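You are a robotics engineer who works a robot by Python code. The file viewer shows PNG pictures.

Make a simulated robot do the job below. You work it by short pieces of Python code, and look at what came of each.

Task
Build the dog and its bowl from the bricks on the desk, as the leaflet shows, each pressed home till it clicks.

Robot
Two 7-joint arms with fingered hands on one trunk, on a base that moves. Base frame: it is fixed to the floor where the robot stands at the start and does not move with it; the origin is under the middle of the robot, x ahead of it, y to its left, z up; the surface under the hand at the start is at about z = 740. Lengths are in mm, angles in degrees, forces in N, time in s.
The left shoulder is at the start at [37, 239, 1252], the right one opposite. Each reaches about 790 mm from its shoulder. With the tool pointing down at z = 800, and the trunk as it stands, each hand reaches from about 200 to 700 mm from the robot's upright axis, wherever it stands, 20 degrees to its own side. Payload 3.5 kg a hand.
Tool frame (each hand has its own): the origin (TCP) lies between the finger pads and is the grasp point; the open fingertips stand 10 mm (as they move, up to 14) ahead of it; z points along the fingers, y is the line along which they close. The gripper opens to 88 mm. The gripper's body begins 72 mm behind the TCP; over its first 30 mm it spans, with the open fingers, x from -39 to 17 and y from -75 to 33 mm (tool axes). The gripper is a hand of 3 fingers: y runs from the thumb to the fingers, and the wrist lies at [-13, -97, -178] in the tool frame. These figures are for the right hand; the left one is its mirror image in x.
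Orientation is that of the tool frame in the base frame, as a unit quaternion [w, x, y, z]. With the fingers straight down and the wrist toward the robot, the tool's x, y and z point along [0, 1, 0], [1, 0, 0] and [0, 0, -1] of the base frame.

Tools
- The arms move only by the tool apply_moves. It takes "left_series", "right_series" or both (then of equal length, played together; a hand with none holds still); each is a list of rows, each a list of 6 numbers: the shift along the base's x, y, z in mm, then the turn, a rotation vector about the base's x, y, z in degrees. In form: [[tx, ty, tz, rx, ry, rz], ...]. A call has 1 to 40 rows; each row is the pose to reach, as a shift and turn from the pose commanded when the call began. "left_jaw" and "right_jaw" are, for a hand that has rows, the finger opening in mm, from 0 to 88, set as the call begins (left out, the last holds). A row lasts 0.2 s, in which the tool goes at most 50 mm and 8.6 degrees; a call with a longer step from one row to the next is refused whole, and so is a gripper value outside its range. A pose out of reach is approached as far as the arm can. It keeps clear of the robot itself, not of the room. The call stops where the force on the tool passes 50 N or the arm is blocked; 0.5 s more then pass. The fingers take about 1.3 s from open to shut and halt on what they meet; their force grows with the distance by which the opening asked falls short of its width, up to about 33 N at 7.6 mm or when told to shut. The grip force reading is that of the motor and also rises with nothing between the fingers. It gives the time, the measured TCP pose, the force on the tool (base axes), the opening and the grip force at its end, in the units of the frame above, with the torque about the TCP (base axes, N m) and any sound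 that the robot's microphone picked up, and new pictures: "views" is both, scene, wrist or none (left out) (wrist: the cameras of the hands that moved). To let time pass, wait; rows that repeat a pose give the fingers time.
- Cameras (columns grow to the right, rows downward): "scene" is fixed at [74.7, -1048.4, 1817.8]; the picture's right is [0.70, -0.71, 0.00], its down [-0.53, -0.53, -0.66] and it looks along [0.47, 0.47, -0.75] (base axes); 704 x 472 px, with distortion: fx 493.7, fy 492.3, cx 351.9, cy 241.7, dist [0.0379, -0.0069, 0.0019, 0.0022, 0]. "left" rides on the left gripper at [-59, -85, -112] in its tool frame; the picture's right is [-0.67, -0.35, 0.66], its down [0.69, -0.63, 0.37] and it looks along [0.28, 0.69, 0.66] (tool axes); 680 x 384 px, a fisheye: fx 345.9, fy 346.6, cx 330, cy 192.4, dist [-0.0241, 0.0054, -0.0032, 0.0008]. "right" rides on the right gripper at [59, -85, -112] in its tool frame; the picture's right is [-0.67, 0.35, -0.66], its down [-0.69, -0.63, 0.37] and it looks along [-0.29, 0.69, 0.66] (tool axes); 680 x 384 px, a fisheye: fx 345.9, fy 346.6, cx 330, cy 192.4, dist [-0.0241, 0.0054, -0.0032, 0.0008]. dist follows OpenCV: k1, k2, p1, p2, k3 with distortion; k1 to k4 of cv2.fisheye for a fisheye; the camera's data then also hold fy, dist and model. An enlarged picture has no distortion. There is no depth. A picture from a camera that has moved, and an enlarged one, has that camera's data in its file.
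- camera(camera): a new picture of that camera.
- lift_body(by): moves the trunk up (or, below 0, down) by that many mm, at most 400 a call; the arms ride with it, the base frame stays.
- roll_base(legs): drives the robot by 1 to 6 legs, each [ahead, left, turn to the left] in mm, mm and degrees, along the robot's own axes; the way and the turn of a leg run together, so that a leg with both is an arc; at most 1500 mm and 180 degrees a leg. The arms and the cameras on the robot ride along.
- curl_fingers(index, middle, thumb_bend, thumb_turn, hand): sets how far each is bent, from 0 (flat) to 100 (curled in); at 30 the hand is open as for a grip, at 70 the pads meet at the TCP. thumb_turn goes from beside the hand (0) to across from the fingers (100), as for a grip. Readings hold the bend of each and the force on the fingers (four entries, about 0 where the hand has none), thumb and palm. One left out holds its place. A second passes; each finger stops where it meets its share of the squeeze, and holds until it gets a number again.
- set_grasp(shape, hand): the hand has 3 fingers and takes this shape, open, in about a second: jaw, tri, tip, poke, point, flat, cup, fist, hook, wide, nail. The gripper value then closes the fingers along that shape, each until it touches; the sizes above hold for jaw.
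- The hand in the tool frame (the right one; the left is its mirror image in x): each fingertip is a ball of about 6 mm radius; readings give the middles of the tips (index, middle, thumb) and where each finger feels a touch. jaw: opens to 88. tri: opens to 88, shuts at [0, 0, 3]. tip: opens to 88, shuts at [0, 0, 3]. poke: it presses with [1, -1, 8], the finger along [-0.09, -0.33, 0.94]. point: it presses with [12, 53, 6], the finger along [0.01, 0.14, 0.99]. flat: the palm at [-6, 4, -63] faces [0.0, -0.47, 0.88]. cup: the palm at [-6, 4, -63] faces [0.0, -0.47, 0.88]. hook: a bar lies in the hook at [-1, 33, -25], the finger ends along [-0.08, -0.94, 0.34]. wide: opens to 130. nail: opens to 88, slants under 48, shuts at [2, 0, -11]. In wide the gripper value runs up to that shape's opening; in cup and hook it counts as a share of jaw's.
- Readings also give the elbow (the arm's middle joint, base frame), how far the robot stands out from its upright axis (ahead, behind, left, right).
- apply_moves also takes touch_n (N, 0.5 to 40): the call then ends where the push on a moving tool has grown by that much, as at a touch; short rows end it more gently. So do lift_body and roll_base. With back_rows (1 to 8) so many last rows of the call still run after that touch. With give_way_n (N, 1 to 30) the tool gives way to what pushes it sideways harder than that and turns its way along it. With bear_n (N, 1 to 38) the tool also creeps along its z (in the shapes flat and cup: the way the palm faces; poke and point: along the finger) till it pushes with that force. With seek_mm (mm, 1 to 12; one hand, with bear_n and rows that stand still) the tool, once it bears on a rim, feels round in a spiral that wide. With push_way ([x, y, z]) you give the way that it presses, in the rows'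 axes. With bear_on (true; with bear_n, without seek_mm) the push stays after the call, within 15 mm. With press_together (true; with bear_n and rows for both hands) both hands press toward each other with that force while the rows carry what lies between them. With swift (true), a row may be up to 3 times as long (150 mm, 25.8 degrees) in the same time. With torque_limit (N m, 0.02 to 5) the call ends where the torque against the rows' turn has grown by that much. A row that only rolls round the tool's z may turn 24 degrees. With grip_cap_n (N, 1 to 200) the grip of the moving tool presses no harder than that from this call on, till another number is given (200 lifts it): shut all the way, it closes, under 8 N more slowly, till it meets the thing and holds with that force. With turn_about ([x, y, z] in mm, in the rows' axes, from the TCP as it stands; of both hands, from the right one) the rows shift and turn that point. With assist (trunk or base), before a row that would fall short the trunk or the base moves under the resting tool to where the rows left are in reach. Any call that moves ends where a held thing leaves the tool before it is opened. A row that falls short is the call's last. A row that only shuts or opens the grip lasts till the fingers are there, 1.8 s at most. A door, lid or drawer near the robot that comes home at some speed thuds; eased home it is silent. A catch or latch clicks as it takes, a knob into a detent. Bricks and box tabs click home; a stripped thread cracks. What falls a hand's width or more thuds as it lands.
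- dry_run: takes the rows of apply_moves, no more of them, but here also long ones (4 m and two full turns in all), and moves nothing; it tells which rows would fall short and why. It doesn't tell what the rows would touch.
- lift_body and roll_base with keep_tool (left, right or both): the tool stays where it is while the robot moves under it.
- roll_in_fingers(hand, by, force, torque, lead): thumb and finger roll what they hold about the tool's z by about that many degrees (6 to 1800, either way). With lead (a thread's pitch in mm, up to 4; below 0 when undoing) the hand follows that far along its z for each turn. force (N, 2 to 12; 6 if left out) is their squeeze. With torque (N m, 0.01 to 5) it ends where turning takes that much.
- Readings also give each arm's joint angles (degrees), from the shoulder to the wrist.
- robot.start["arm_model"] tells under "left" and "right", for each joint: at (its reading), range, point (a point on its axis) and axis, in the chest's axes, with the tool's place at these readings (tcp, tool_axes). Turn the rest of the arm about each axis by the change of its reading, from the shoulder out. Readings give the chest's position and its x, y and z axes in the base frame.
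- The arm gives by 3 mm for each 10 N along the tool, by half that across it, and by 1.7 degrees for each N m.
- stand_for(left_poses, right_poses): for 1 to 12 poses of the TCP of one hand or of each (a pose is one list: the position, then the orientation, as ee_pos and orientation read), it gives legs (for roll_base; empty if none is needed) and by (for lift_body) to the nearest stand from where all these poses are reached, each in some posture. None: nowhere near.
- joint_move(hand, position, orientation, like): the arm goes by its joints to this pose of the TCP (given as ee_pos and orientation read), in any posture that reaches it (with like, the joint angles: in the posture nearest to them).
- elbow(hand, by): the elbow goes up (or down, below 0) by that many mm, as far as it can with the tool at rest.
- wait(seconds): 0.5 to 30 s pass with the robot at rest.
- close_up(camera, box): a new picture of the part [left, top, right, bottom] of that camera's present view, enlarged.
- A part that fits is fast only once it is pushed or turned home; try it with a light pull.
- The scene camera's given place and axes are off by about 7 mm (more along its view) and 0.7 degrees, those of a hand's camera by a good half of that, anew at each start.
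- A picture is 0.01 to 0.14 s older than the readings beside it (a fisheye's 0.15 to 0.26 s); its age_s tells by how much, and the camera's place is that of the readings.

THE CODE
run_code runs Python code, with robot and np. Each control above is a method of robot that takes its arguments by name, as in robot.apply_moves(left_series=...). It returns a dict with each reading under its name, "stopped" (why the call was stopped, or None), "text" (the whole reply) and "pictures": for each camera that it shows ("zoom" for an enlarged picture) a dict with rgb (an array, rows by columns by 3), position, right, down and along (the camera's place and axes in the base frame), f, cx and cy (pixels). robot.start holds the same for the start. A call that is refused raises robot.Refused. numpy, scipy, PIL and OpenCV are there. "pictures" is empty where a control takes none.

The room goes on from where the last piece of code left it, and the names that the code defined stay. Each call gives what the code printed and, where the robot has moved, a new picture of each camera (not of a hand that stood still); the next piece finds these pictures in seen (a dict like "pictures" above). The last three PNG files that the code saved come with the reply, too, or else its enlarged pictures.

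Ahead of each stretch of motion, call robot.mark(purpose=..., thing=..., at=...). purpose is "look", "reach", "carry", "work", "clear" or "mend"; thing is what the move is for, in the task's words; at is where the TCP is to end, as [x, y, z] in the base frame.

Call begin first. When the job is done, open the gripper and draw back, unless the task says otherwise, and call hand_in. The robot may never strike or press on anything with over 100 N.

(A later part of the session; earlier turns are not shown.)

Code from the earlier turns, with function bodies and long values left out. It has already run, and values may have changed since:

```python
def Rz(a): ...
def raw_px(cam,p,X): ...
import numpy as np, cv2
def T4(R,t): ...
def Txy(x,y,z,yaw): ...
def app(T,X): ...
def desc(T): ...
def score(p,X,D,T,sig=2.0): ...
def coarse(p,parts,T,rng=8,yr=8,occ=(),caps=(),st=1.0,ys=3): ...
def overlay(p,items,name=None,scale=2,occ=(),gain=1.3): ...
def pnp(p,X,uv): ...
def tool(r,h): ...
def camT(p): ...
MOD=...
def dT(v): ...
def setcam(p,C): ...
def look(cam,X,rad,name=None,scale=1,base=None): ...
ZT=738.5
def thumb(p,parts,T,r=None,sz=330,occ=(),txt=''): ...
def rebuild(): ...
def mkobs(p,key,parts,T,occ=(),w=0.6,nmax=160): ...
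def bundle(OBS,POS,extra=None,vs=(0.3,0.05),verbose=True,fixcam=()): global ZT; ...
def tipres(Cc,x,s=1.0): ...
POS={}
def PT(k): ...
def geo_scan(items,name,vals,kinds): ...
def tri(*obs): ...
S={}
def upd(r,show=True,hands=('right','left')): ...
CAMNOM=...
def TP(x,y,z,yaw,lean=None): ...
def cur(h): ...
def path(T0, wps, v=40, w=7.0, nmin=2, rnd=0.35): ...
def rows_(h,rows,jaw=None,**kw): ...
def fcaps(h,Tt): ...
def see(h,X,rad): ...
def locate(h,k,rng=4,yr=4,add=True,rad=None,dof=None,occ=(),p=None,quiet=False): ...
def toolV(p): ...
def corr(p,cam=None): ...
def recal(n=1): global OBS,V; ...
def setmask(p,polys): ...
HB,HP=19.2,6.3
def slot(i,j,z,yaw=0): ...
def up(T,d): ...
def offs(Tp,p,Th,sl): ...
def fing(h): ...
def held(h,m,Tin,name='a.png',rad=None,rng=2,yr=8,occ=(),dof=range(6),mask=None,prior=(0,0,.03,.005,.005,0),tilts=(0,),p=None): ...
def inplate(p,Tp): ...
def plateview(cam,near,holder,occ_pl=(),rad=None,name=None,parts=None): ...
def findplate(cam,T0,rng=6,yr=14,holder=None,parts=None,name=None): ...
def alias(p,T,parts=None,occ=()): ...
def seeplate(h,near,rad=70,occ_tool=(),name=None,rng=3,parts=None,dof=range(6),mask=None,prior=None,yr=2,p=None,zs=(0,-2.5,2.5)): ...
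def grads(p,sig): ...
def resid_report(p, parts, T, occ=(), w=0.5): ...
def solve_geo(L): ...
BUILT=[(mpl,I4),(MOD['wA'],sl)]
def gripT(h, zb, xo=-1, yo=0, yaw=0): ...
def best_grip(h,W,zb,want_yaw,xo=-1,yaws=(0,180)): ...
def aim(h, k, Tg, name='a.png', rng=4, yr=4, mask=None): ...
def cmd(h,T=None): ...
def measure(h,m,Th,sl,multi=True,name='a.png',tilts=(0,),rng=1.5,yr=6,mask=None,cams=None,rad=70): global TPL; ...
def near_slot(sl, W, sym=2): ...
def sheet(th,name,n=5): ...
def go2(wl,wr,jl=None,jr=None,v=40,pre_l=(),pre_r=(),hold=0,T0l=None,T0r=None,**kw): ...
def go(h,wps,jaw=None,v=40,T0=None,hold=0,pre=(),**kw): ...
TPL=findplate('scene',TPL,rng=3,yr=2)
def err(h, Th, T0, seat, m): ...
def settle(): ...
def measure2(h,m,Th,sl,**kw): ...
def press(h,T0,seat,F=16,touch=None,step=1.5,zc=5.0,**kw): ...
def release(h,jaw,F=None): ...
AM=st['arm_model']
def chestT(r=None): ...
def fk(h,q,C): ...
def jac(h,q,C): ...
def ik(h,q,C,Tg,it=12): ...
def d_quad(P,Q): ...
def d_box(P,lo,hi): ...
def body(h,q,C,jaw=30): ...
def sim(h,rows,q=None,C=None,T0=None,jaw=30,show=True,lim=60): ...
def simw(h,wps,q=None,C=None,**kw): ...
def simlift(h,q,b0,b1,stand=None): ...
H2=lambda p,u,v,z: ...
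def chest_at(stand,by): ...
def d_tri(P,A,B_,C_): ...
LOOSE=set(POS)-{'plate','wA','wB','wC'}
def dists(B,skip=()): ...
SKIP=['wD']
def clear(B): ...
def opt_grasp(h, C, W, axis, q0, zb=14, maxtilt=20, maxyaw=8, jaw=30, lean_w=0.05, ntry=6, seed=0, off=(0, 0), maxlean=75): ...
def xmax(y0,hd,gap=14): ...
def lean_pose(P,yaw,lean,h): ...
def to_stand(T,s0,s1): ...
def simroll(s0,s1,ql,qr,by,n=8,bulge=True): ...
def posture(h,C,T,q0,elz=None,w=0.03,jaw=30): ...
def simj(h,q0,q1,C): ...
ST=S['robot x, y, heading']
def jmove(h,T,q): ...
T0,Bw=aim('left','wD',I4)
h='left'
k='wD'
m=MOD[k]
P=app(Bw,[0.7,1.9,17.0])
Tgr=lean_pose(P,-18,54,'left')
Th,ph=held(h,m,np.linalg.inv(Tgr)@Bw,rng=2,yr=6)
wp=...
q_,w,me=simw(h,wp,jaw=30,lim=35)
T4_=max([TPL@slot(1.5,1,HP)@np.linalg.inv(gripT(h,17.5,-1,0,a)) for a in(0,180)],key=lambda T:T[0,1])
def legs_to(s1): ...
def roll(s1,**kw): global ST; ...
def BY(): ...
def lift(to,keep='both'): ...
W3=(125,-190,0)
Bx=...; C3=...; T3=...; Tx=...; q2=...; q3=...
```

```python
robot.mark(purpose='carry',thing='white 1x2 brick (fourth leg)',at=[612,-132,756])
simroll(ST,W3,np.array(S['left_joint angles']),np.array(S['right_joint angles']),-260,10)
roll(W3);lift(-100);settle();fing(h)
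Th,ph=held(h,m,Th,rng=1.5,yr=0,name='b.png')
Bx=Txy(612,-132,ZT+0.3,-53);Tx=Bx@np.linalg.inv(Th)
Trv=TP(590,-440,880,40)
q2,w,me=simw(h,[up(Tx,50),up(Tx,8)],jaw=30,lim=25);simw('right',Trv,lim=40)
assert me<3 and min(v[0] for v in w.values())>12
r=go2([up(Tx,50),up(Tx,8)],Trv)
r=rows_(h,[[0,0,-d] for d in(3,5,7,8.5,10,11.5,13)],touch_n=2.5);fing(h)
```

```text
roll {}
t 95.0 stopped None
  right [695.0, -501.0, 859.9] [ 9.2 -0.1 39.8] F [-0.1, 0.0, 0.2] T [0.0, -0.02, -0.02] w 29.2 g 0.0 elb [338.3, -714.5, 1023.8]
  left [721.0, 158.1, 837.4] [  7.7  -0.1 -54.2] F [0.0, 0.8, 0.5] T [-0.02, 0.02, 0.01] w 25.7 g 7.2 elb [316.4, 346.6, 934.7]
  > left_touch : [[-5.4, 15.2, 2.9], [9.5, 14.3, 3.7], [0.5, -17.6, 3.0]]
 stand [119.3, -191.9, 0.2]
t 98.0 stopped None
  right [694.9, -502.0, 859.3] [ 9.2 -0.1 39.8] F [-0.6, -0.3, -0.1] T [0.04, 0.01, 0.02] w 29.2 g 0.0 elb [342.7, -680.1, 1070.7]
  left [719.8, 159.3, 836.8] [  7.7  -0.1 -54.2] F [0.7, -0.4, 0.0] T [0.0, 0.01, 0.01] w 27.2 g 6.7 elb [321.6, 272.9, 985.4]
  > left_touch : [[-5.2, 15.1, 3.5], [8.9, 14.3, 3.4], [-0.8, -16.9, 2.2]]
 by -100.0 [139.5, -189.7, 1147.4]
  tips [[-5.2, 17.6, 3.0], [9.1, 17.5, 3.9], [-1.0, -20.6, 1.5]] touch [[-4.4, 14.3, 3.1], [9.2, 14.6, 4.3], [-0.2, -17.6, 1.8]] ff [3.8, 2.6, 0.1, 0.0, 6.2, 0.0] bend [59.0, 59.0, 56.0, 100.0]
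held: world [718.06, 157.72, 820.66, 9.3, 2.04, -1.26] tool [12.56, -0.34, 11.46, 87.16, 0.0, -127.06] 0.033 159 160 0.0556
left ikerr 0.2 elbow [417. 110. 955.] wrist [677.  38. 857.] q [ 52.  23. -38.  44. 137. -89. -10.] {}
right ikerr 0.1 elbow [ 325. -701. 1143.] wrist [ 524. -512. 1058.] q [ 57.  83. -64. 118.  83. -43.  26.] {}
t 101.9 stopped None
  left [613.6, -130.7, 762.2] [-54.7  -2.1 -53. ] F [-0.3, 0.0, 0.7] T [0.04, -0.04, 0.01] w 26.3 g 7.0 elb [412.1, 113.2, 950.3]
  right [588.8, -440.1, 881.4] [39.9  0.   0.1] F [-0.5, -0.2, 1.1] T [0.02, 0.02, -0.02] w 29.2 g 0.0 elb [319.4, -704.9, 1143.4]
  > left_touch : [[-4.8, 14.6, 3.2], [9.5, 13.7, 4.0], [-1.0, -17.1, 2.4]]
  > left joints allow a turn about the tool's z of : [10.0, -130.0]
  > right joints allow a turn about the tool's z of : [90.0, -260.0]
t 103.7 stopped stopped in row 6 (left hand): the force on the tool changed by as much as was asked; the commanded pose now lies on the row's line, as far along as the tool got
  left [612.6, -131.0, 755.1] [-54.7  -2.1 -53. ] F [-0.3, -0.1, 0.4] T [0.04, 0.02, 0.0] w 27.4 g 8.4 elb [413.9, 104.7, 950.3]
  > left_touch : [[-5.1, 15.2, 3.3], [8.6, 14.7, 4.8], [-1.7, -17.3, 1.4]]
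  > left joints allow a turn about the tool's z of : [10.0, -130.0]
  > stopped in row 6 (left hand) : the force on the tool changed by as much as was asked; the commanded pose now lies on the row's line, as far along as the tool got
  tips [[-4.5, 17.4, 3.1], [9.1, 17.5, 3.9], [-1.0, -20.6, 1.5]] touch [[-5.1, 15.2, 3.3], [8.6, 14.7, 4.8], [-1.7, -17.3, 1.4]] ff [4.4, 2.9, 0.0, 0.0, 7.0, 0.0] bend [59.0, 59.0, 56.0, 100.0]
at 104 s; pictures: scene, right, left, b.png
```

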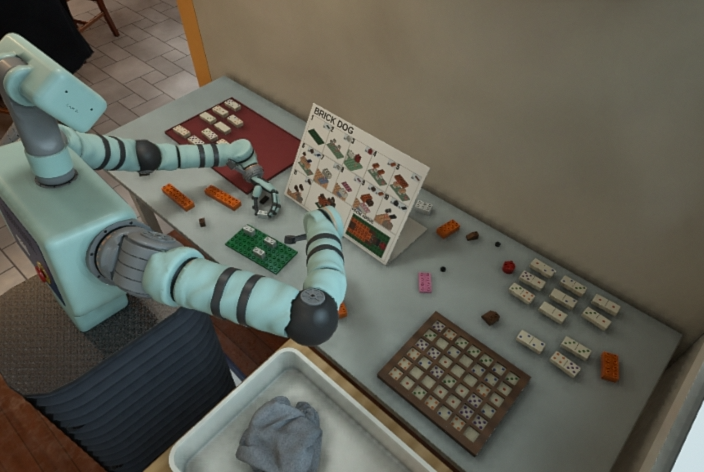

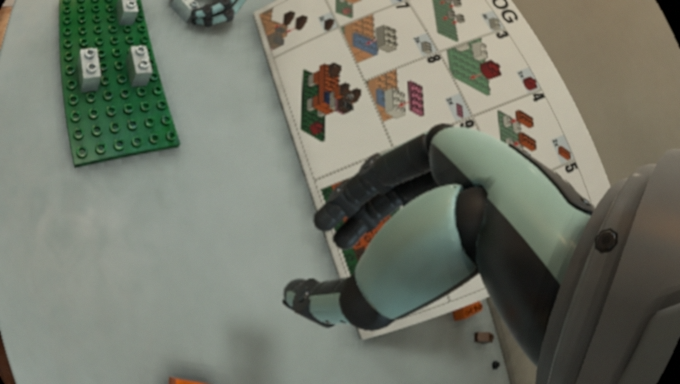

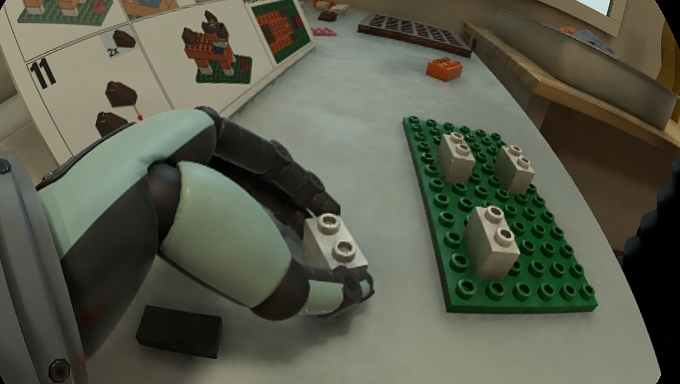

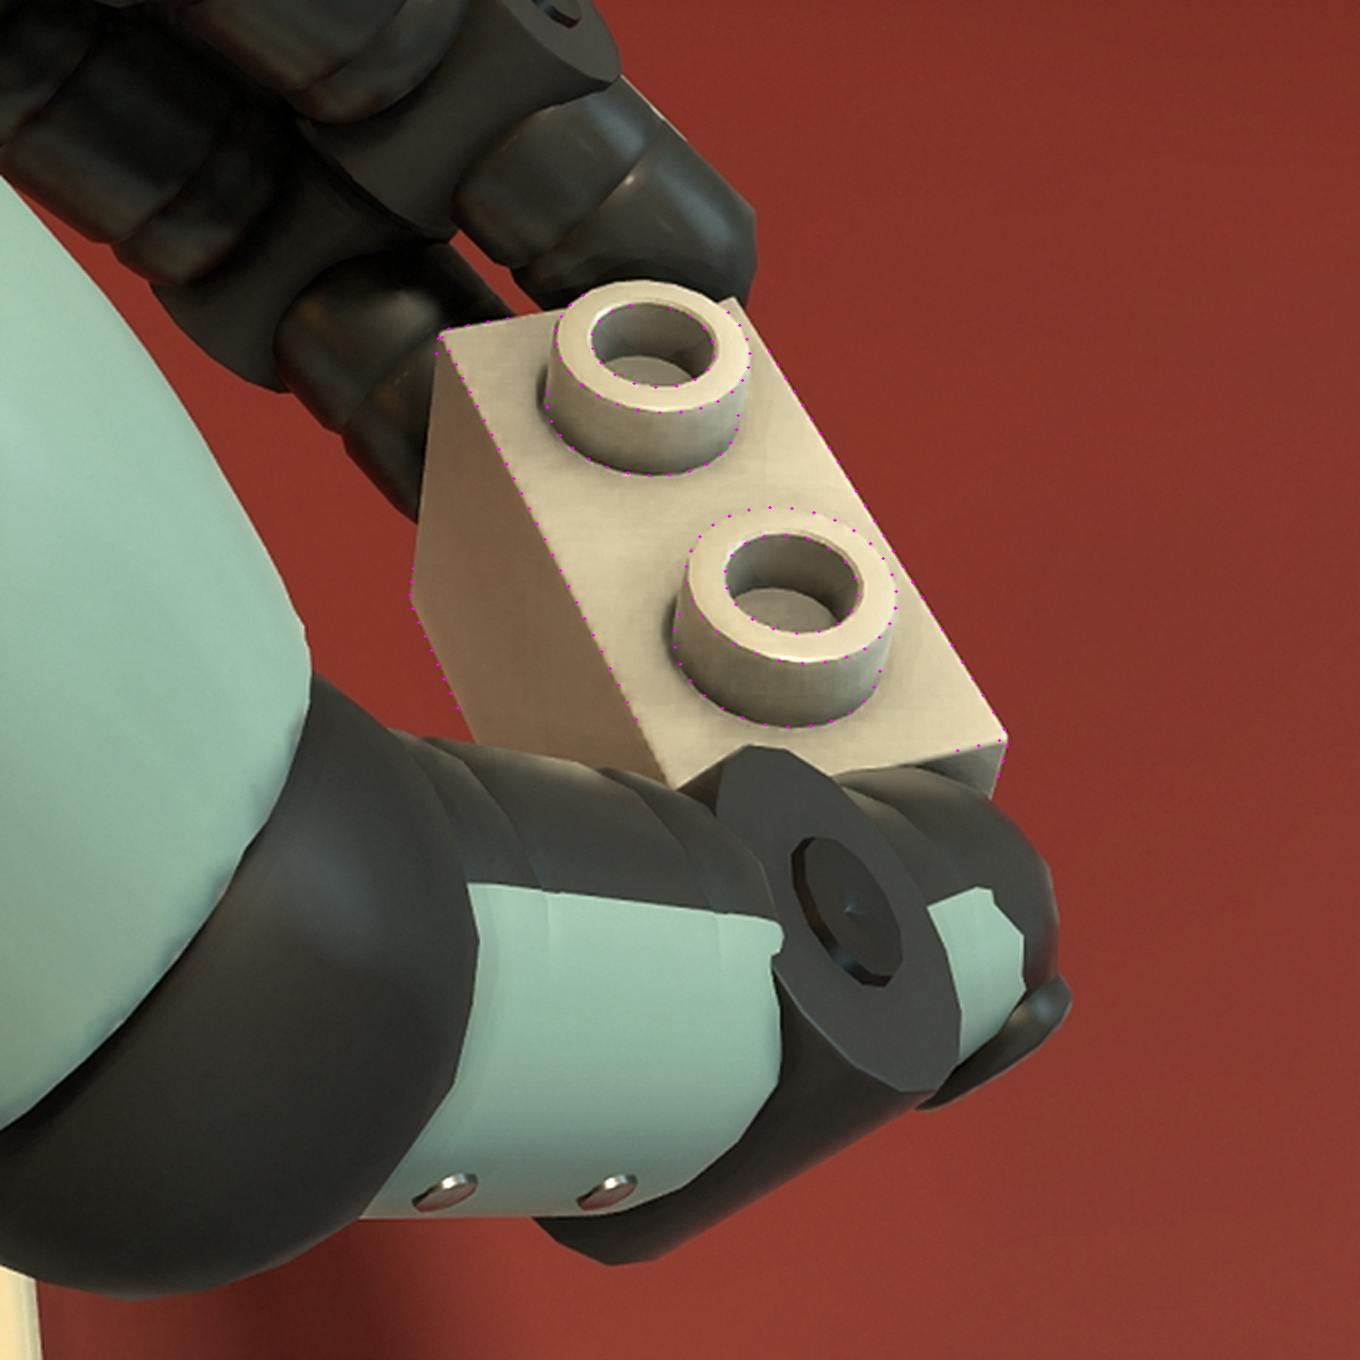

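```python
import inspect
from PIL import Image
POS['wD']=np.array([612,-132,-53.])
print({k:S[k] for k in S if k.startswith('left_') })
p=robot.camera(camera='scene')['pictures']['scene'];Image.fromarray(p['rgb']).resize((1408,944)).save('s.png')
p=robot.camera(camera='left')['pictures']['left'];Image.fromarray(p['rgb']).resize((1360,768)).save('l.png')
Tg,Tt=best_grip('left',PT('wD'),17.5,37)
print(desc(Tt),desc(cur('left')))
T=cur('left')
print(T.round(2))
simw('left',[up(T,25),up(Tt,35)],jaw=46)
seat=TPL@near_slot(slot(1.5,1,HP),PT('wD'))@np.linalg.inv(Tg);print(desc(seat))
```

```text
{'left_ee_pos': [612.6, -131.0, 755.1], 'left_orientation': [0.151, 0.855, 0.263, -0.42], 'left_ft_force': [-0.3, -0.1, 0.4], 'left_torque': [0.04, 0.02, 0.0], 'left_grip_width': 27.4, 'left_grasp_force': 8.4, 'left_shape': 'jaw', 'left_bend': [59.0, 59.0, 56.0, 100.0], 'left_finger forces': [4.4, 2.9, 0.0, 0.0, 7.0, 0.0], 'left_fingertips': [[-4.5, 17.4, 3.1], [9.1, 17.5, 3.9], [-1.0, -20.6, 1.5]], 'left_joint angles': [50.9, 21.7, -35.8, 43.6, 135.1, -89.8, -10.5], 'left_elbow': [413.9, 104.7, 950.3], 'left_mean force': [0.27, -0.05, 0.09], 'left_touch': [[-5.1, 15.2, 3.3], [8.6, 14.7, 4.8], [-1.7, -17.3, 1.4]]}
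tool yaw 37.0
[612.6, -132.8, 756.23, 127.0, 0.0, -180.0] [612.6, -131.0, 755.1, 32.43, 52.95, 176.45]
[[ 5.100e-01  5.800e-01 -6.400e-01  6.126e+02]
 [ 3.200e-01 -8.200e-01 -4.800e-01 -1.310e+02]
 [-8.000e-01  4.000e-02 -6.000e-01  7.551e+02]
 [ 0.000e+00  0.000e+00  0.000e+00  1.000e+00]]
left ikerr 0.2 elbow [398.  72. 925.] wrist [ 528. -181.  969.] q [  48.   15.  -51.   94.   56. -140.  146.] {'leaflet': (48, 'hand'), 'desk': (43, 'hand'), 'tray': (34, 'hand'), 'tile': (31, 'finger'), 'L1': (36, 'finger'), 'build': (35, 'finger')}
[491.03, -167.69, 762.87, 101.02, 0.0, 180.0]
at 104 s; pictures: s.png, l.png
```

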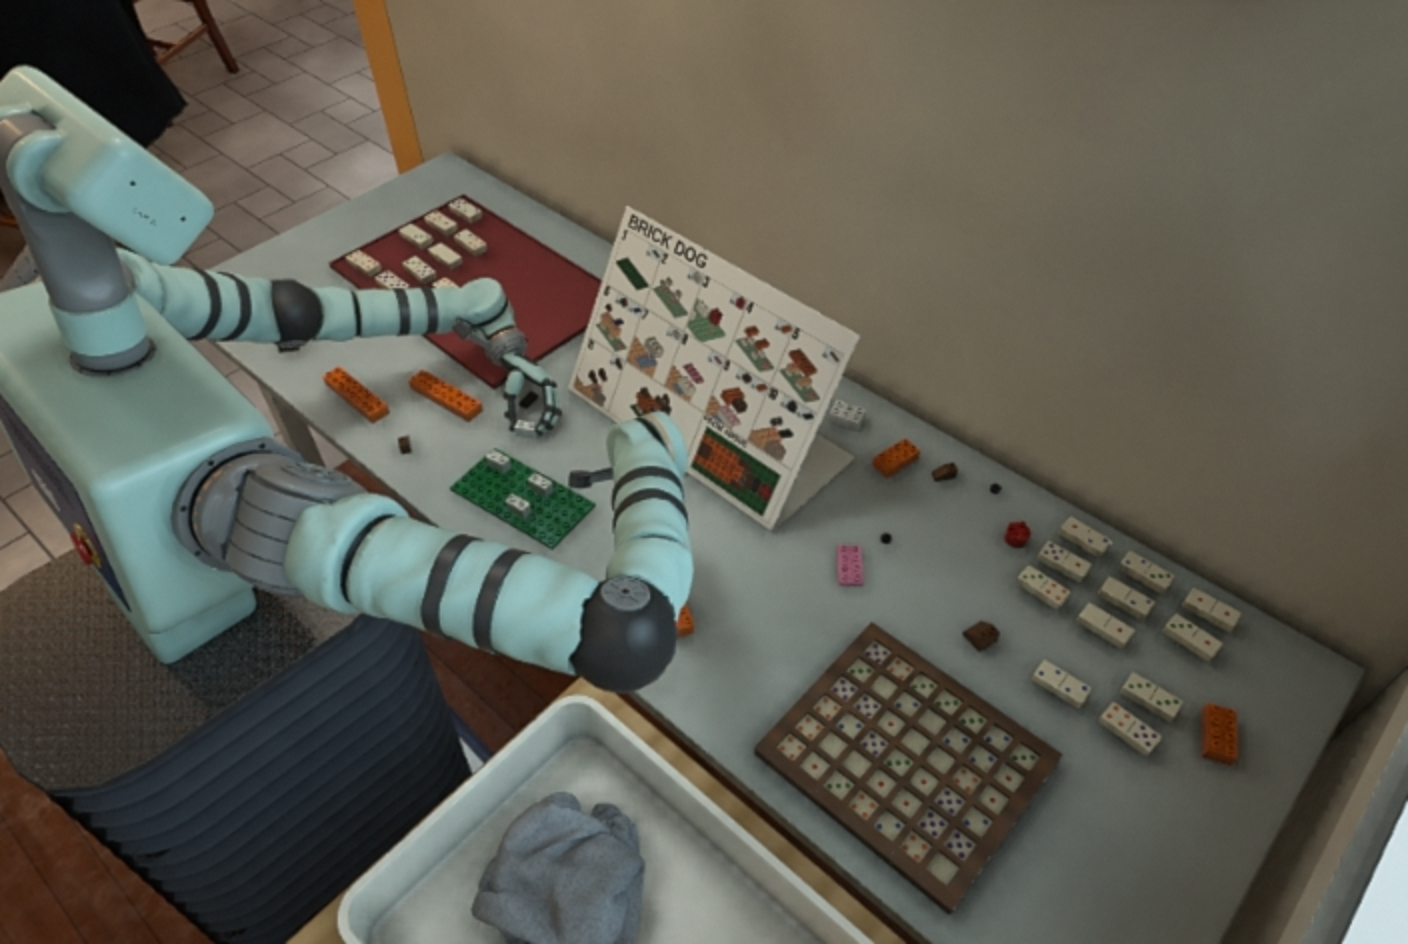

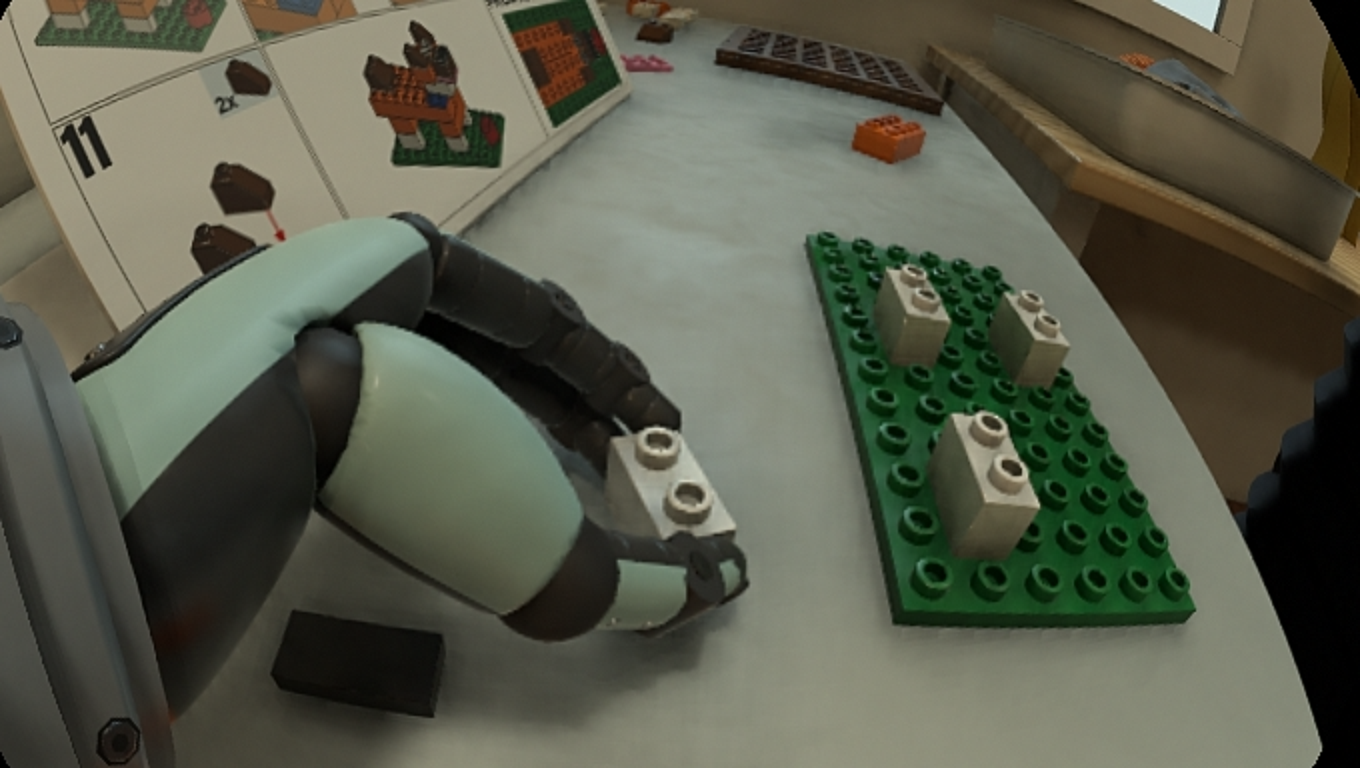

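```python
h='left';k='wD';m=MOD[k]
robot.mark(purpose='reach',thing='white 1x2 brick (fourth leg), upright regrip',at=[float(v) for v in Tt[:3,3]])
T=cur(h)
go(h,[up(T,30),up(Tt,32)],jaw=44,pre=[[0,0,0.5],[0,0,2]])
settle()
T0,Tt=aim(h,k,Tg,rng=6,yr=10)
```

```text
t 108.9 stopped None
  left [613.0, -132.8, 789.8] [37.   0.1  0.2] F [-0.5, -0.3, -1.0] T [-0.01, 0.03, 0.04] w 44.0 g 0.0 elb [392.5, 73.4, 925.5]
  > left joints allow a turn about the tool's z of : [330.0, -30.0]
wD [611.91, -130.07, 738.92, -52.91, 0.0, 0.0] d [-0.09  1.93  0.19] 0.062 217 233
at 109 s; pictures: scene, left, a.png
```

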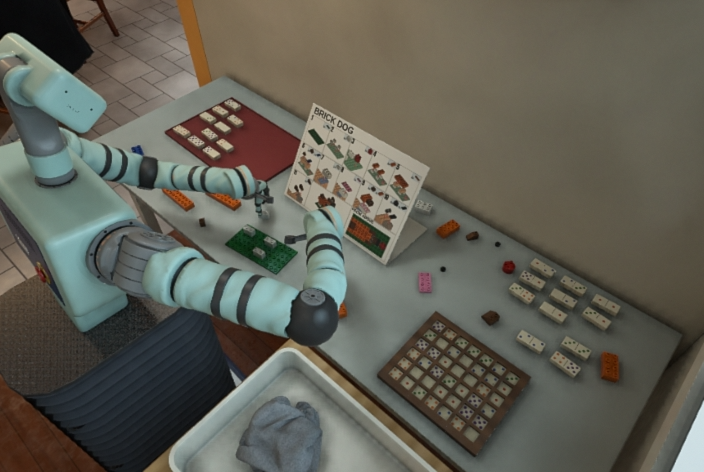

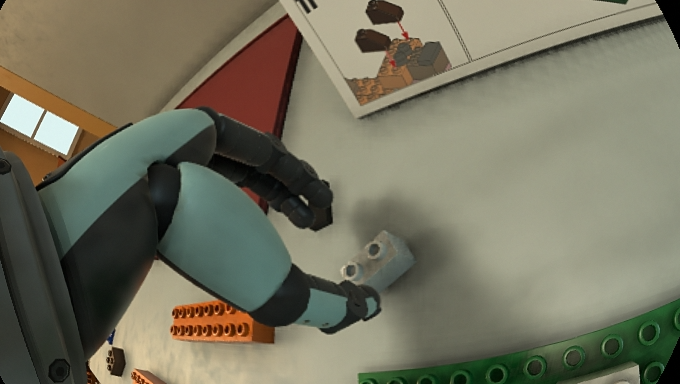

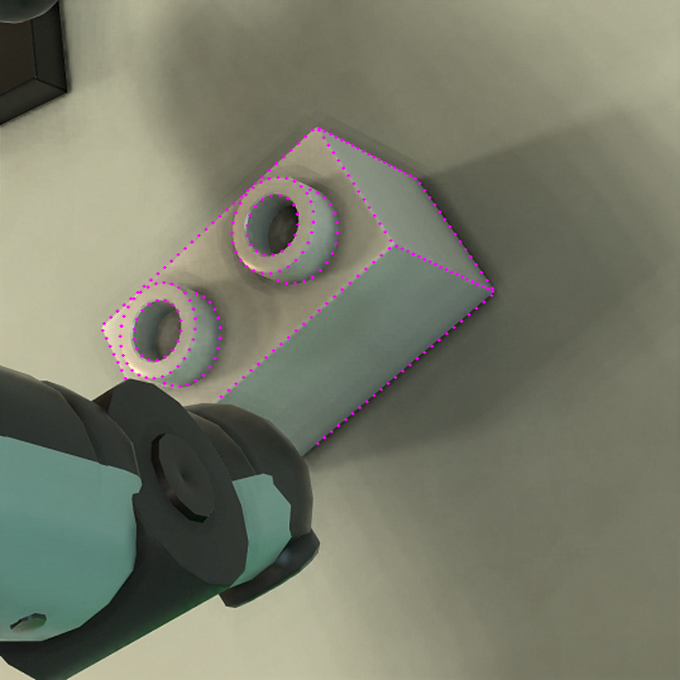

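```python
go(h,Tt,T0=T0,v=22,jaw=32)
rows_(h,[[0,0,0]],jaw=0,grip_cap_n=12)
settle()
Th,ph=held(h,m,Tg)
sl=near_slot(slot(1.5,1,HP),cur(h)@Th);seat=TPL@sl@np.linalg.inv(Th);print(desc(seat))
SKIP[:]=['wD']
T=cur(h)
simw(h,[up(T,45),up(seat,40),up(seat,7.5)],jaw=16)
```

```text
t 110.4 stopped None
  left [613.7, -129.7, 754.0] [36.9 -0.   0.3] F [-0.3, -0.2, 0.8] T [0.02, -0.03, 0.03] w 30.6 g 0.0 elb [395.9, 78.3, 926.1]
  > left joints allow a turn about the tool's z of : [100.0, -40.0]
t 112.1 stopped None
  left [613.8, -129.7, 754.0] [36.9  0.1  0.1] F [-0.4, 0.6, 0.2] T [0.03, 0.0, 0.0] w 11.8 g 11.3 elb [395.9, 78.3, 926.1]
  > left_mean force : [-0.11, -0.08, 0.35]
  > left_touch : [[-5.1, 7.7, 3.2], [10.0, 7.7, 3.2], [0.1, -6.7, 1.7]]
  > right_mean force : [-0.19, 0.04, -0.1]
  > left joints allow a turn about the tool's z of : [100.0, -40.0]
held: world [613.33, -127.73, 740.2, -53.47, -0.23, -2.03] tool [0.48, 1.72, 16.28, -179.68, 0.46, 178.07] 0.05 160 170 0.0505
[488.74, -167.75, 761.58, 101.36, -0.45, 178.07]
left ikerr 0.1 elbow [366. 107. 907.] wrist [ 386. -177.  944.] q [  42.   21.  -70.  116.   50. -135.  141.] {'tile': (33, 'finger'), 'build': (9, 'finger')}
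at 113 s; pictures: scene, left, a.png
```

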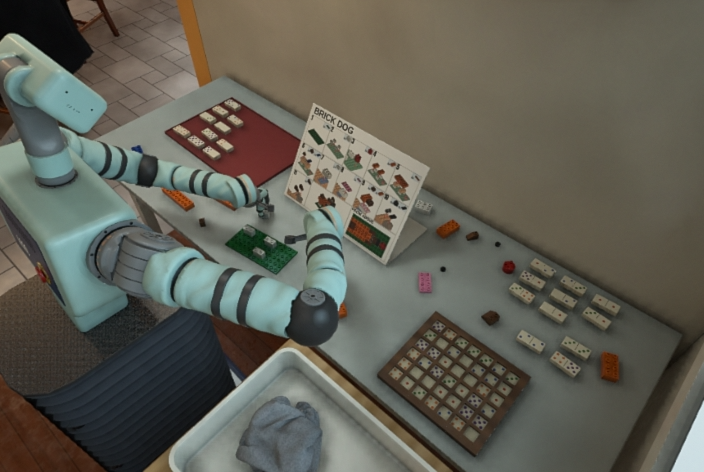

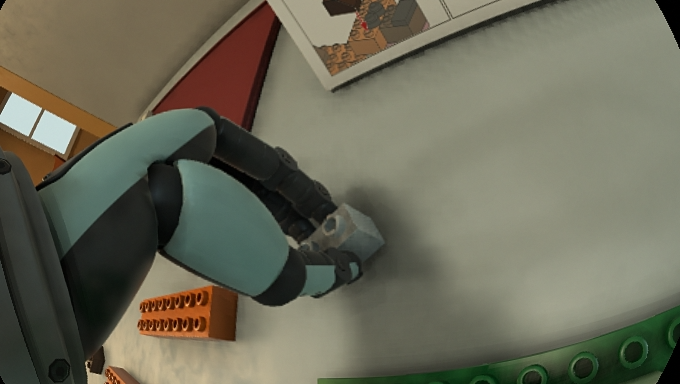

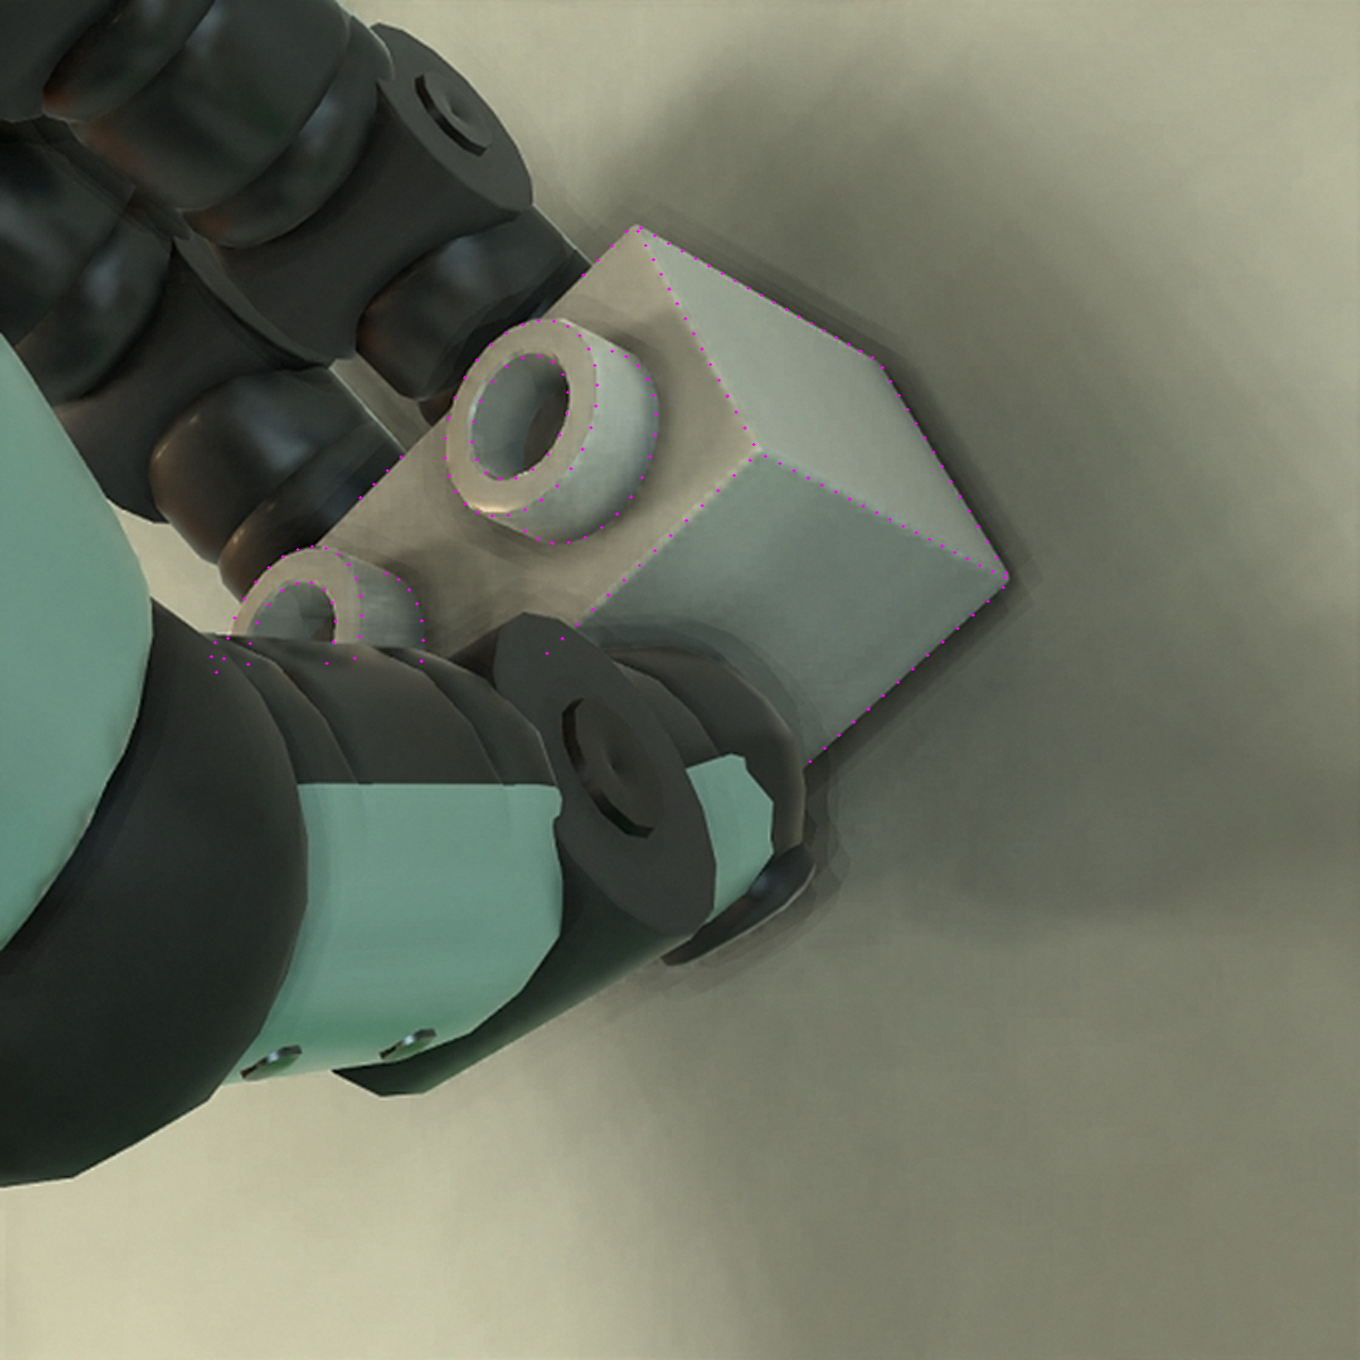

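```python
robot.mark(purpose='carry',thing='white 1x2 brick (fourth leg)',at=[float(v) for v in seat[:3,3]])
go(h,[up(T,50),up(seat,44),up(seat,7.5)])
Th,T0,seat,Tp,e=measure2(h,m,Th,sl,cams=['scene','right'])
```

```text
t 114.3 stopped None
  left [489.9, -167.4, 769.1] [11.6 -2.2  0.5] F [-0.6, -0.2, -0.1] T [0.01, 0.01, 0.01] w 11.9 g 12.1 elb [366.4, 111.2, 904.7]
  > left_touch : [[-5.1, 8.1, 3.4], [9.5, 8.0, 2.6], [-0.1, -8.1, 2.0]]
  > left joints allow a turn about the tool's z of : [200.0, -30.0]
plate [526.96, -224.59, 738.81, -79.0, 0.15, 0.05] 0.061 1799 1908 age 0.192
held: world [488.71, -166.0, 753.92, -78.64, -0.02, 0.02] tool [0.3, 1.61, 16.18, -179.79, 0.54, 177.98] 0.044 159 170 0.0522
 single brick - seat: xyz [-2.48  0.36  8.67] rot [-0.17  0.    0.37]
scene plate [525.27, -230.71, 745.94, -79.12, -0.1, -0.04] 0.079 2702 2910
right plate [529.03, -224.03, 739.45, -79.04, -0.01, 0.03] 0.108 2860 3183
 multi 0.087 brick - seat: xyz [-2.68  0.2   8.99] rot [-0.13  0.02  0.55]
 miss,zmin,zmax [2.76, 8.97, 9.01] F [-0.2, -0.1, 0.6]
at 115 s; pictures: scene, left, a.png
```

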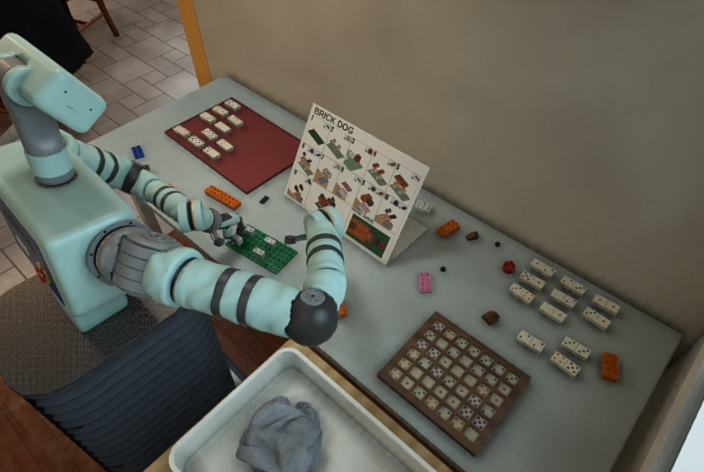

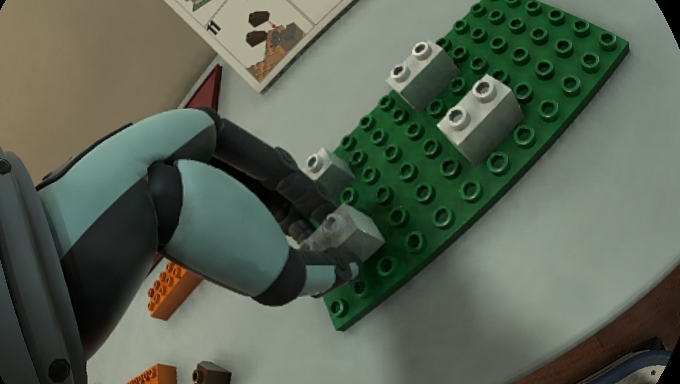

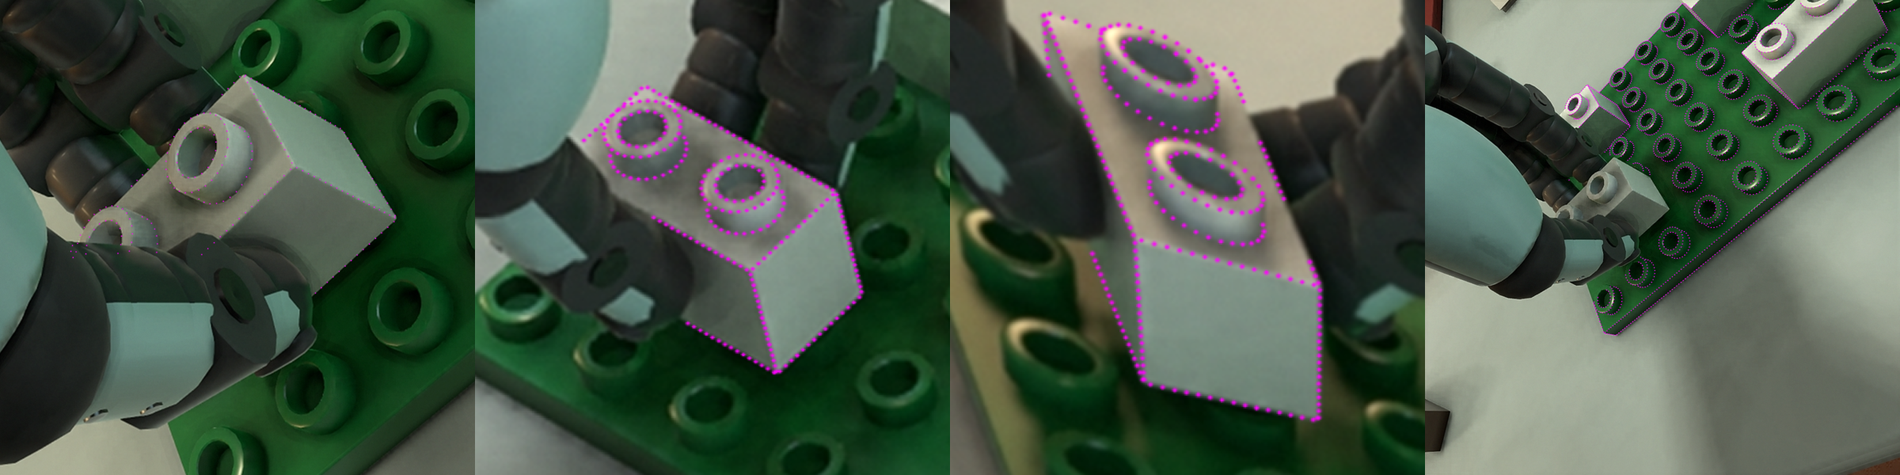

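```python
go(h,up(seat,5.3),T0=T0,v=10)
Th,T0,seat,Tp,e=measure2(h,m,Th,sl,cams=['scene','right'],name=None)
if e[0]<0.8:
    robot.mark(purpose='work',thing='press fourth leg home',at=[float(v) for v in seat[:3,3]])
    r=press(h,T0,seat,16)
    Th,T0,seat,Tp,e=measure2(h,m,Th,sl,cams=['scene','right'])
```

```text
t 115.5 stopped None
  left [491.3, -167.0, 766.1] [11.  -2.2  0.6] F [-0.3, 0.2, -0.1] T [0.01, 0.0, -0.02] w 11.9 g 12.0 elb [367.3, 108.6, 907.7]
  > left_touch : [[-5.2, 8.2, 3.9], [9.8, 7.9, 2.9], [-0.6, -7.8, 2.7]]
  > left joints allow a turn about the tool's z of : [200.0, -40.0]
plate [526.99, -224.3, 740.59, -79.1, 0.07, 0.2] 0.06 1770 1874 age 0.192
held: world [491.83, -166.09, 751.74, -79.2, -0.03, 0.08] tool [0.31, 1.63, 16.24, -179.8, 0.56, 177.94] 0.042 159 170 0.0522
 single brick - seat: xyz [ 0.52 -0.09  4.86] rot [-0.12  0.1  -0.09]
scene plate [525.28, -230.7, 745.93, -79.12, -0.1, -0.04] 0.079 2640 2842
right plate [528.93, -224.06, 739.52, -79.04, -0.02, 0.06] 0.108 2846 3151
 multi 0.079 brick - seat: xyz [ 0.28 -0.24  5.27] rot [-0.02  0.08  0.08]
 miss,zmin,zmax [0.38, 5.27, 5.27] F [0.1, 0.9, -0.5]
t 118.2 stopped None
  left [491.5, -166.7, 759.6] [11.1 -2.2  0.5] F [0.4, 1.7, 11.8] T [0.03, 0.08, 0.07] w 12.4 g 12.3 elb [366.4, 109.4, 908.8]
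  > left_touch : [[-5.4, 7.9, 4.0], [9.2, 8.1, 2.3], [0.9, -8.6, 3.9]]
  > left joints allow a turn about the tool's z of : [210.0, -40.0]
  > heard : click
plate [527.85, -223.84, 739.53, -78.99, 0.1, 0.18] 0.063 1753 1863 age 0.203
held: world [491.62, -165.88, 746.08, -79.66, 0.0, -0.3] tool [0.39, 0.5, 14.34, -179.31, 0.47, 177.52] 0.045 136 150 0.0493
 single brick - seat: xyz [-0.44 -0.26  0.22] rot [-0.18  0.46 -0.67]
scene plate [525.3, -229.78, 745.23, -78.98, -0.12, -0.11] 0.08 2606 2794
right plate [528.56, -224.45, 740.23, -78.93, -0.0, 0.19] 0.108 2716 3024
 multi 0.084 brick - seat: xyz [ 0.15  0.15 -0.16] rot [-0.04 -0.15 -0.56]
 miss,zmin,zmax [0.28, -0.17, -0.15] F [0.0, 1.7, 12.8]
at 119 s; pictures: scene, left, a.png
```

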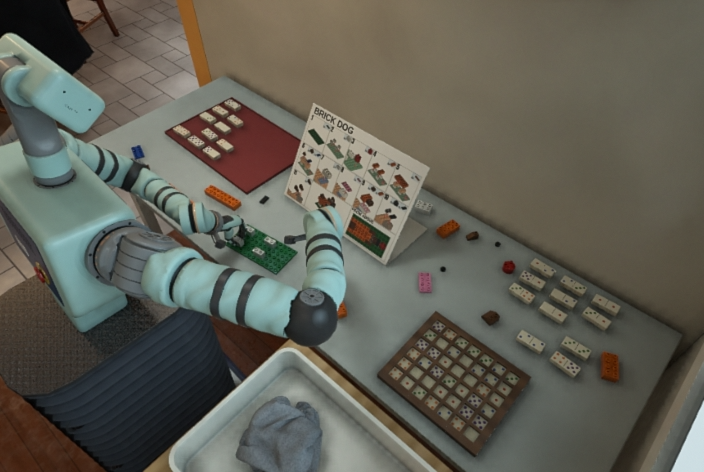

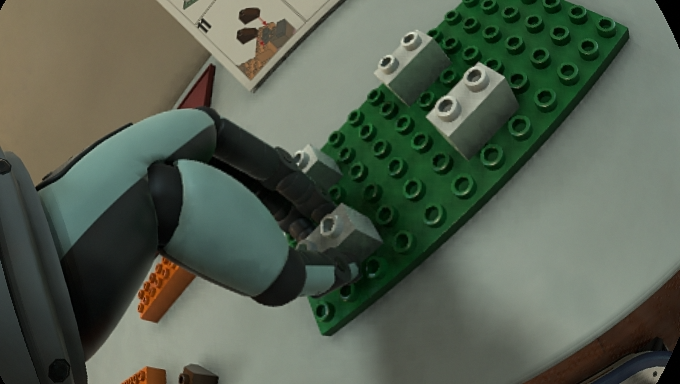

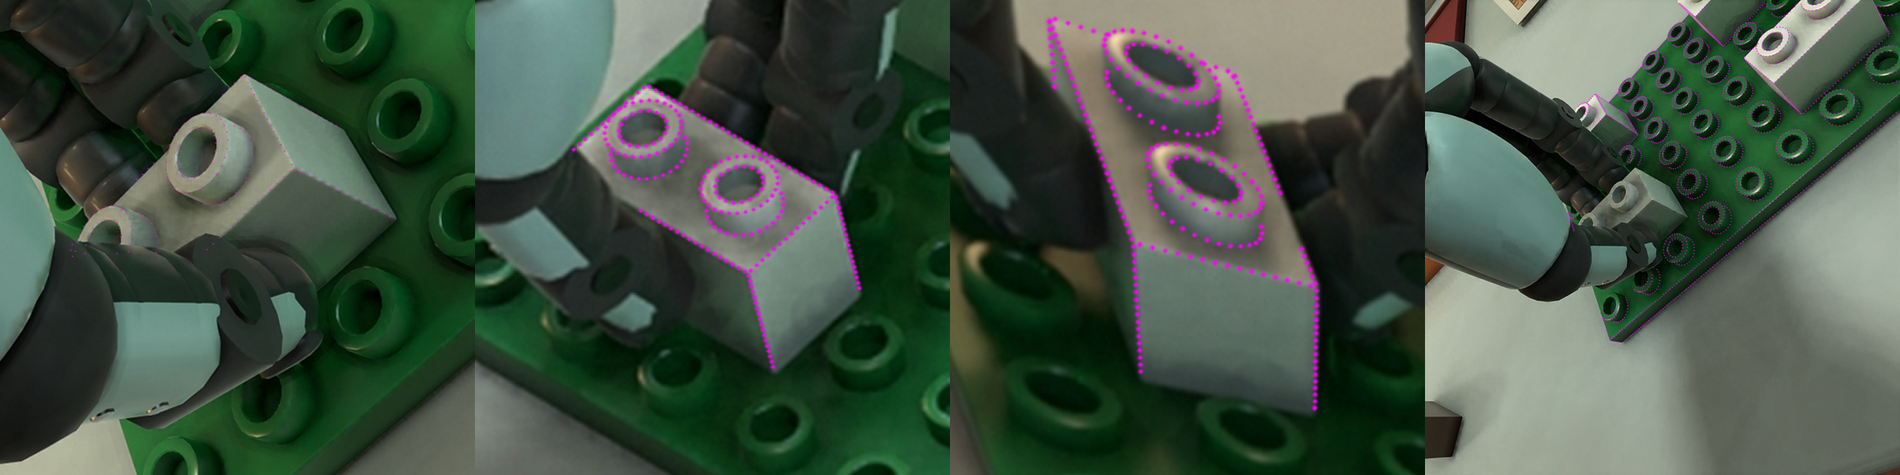

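```python
BUILT.append((m,sl));LOOSE.discard('wD');SKIP[:]=['red','build']
print(AM['right']['range'],AM['left']['range'])
print('qr',S['right_joint angles'],'ql',S['left_joint angles'])
Fst=(240,-355,3)
qr=np.array(S['right_joint angles'],float);ql=np.array(S['left_joint angles'],float)
for by in(-260,-200,-140):
    C=chest_at(Fst,by);print('by',by,'shoulders',fk('right',qr,C)[1][1].round(),fk('left',ql,C)[1][1].round())
    Tr=TP(970,-767,ZT+17.5,-25)
    q1=posture('right',C,Tr,qr)
    for yaw in(18,60,108):
        P=app(TPL@slot(10.5,2.5,HP),[0,0,17.5]);print(' yaw',yaw,end=' ')
        q2=posture('right',C,TP(*P,yaw),q1)
```

```text
[[-66.0, 170.0], [-23.0, 147.0], [-147.0, 147.0], [2.0, 144.0], [-164.0, 164.0], [-164.0, 164.0], [-172.0, 172.0]] [[-66.0, 170.0], [-23.0, 147.0], [-147.0, 147.0], [2.0, 144.0], [-164.0, 164.0], [-164.0, 164.0], [-172.0, 172.0]]
qr [56.0, 83.8, -62.4, 118.8, 84.0, -44.2, 26.6] ql [42.6, 21.6, -71.7, 114.7, 47.7, -132.5, 140.7]
by -260 shoulders [ 398. -586.  953.] [ 369. -110.  952.]
right posture [ 88.  79. -69.  76.  83. -69.  75.] miss 0.3 elbow [ 602. -812.  970.] {'bin': (29, 'shoulder'), 'domR': (7, 'finger')}
 yaw 18 right posture [-49. 200. -90. 243.  31. 102. -90.] miss 1.3 elbow [ 650. -525. 1056.] {'bin': (26, 'shoulder')}
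 yaw 60 right posture [ -56.  184.  -93.  239.   37.   64. -119.] miss 1.2 elbow [ 659. -615. 1044.] {'bin': (28, 'shoulder')}
 yaw 108 right posture [-57. 177. -96. 250. -63. -38.  -6.] miss 1.3 elbow [ 652. -651. 1047.] {'bin': (28, 'shoulder')}
by -200 shoulders [ 367. -587. 1031.] [ 338. -111. 1028.]
right posture [ 75.  64. -63.  60.  75. -62.  68.] miss 0.3 elbow [ 598. -780.  989.] {'domR': (7, 'finger')}
 yaw 18 right posture [  88.   18.  -88.  136.   90. -144.  171.] miss 0.2 elbow [ 656. -550.  938.] {}
 yaw 60 right posture [  58.   27.  -65.  140.   64. -112.   82.] miss 0.1 elbow [ 584. -645.  828.] {'desk': (39, 'upperarm'), 'dice': (34, 'upperarm')}
 yaw 108 right posture [ 79.  40. -75. 129.  87. -65.  17.] miss 0.0 elbow [ 645. -672.  940.] {}
by -140 shoulders [ 340. -589. 1103.] [ 311. -113. 1100.]
right posture [ 72.  46. -67.  31.  76. -48.  52.] miss 0.3 elbow [ 604. -713. 1020.] {'domR': (7, 'finger')}
 yaw 18 right posture [  40.   15.  -71.  127.   46. -134.  118.] miss 0.0 elbow [ 487. -611.  839.] {'bin': (42, 'upperarm'), 'cart': (40, 'upperarm')}
 yaw 60 right posture [  -7.  -21.  -34.  127.   30. -110.   -3.] miss 0.0 elbow [ 254. -473.  828.] {'bin': (25, 'upperarm'), 'cart': (16, 'upperarm')}
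 yaw 108 right posture [ 72.  37. -83. 118.  83. -53.   3.] miss 0.0 elbow [ 610. -672.  993.] {}
at 119 s; pictures: none, as the robot has not moved
```

```python
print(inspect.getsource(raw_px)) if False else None
def viewq(h,T,X):
    C=T@CAMNOM[h];Y=app(np.linalg.inv(C),np.atleast_2d(X));r=np.hypot(Y[:,0],Y[:,1]);th=np.arctan2(r,Y[:,2])
    return np.c_[330+346*th*Y[:,0]/r,192+346*th*Y[:,1]/r,np.linalg.norm(Y,axis=1)].round()
CF=chest_at(Fst,-180);CW=chestT()
PX=app(TPL,np.array([[-64,0,45],[16,0,45],[80,0,15],[16,0,130]]))
Tn=cur('left')
print('check',viewq('left',Tn,PX).tolist())
for P,yaw,ln in [((560,0,850),-90,0),((560,0,850),-70,30),((600,-20,850),-90,30),((600,0,860),-100,20),((620,-40,850),-110,20),((560,-40,850),-80,30)]:
    T=lean_pose(P,yaw,ln,'left');print(P,yaw,ln,viewq('left',T,PX).tolist())
    posture('left',CF,T,ql)
```

```text
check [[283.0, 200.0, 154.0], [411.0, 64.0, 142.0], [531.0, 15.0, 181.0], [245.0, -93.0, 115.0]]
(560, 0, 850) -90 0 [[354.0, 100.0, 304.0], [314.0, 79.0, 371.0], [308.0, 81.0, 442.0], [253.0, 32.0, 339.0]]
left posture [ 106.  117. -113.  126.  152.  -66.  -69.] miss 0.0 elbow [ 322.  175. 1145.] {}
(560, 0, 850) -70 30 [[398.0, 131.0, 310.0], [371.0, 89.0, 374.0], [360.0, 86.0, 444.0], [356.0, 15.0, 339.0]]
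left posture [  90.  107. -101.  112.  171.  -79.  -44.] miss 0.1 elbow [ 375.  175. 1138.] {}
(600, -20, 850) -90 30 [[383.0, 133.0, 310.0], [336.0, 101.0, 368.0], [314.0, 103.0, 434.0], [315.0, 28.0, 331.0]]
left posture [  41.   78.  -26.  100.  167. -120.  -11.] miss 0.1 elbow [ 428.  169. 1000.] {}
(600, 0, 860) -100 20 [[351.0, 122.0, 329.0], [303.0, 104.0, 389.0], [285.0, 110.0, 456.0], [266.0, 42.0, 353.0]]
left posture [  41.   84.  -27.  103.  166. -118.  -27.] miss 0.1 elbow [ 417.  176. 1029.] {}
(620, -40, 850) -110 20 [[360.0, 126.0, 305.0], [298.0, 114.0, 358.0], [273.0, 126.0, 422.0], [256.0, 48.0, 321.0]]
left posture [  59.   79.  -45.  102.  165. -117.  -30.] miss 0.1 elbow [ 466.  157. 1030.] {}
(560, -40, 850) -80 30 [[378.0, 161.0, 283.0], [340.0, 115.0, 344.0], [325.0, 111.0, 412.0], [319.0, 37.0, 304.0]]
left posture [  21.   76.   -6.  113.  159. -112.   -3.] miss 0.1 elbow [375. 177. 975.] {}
at 119 s; pictures: none, as the robot has not moved
```

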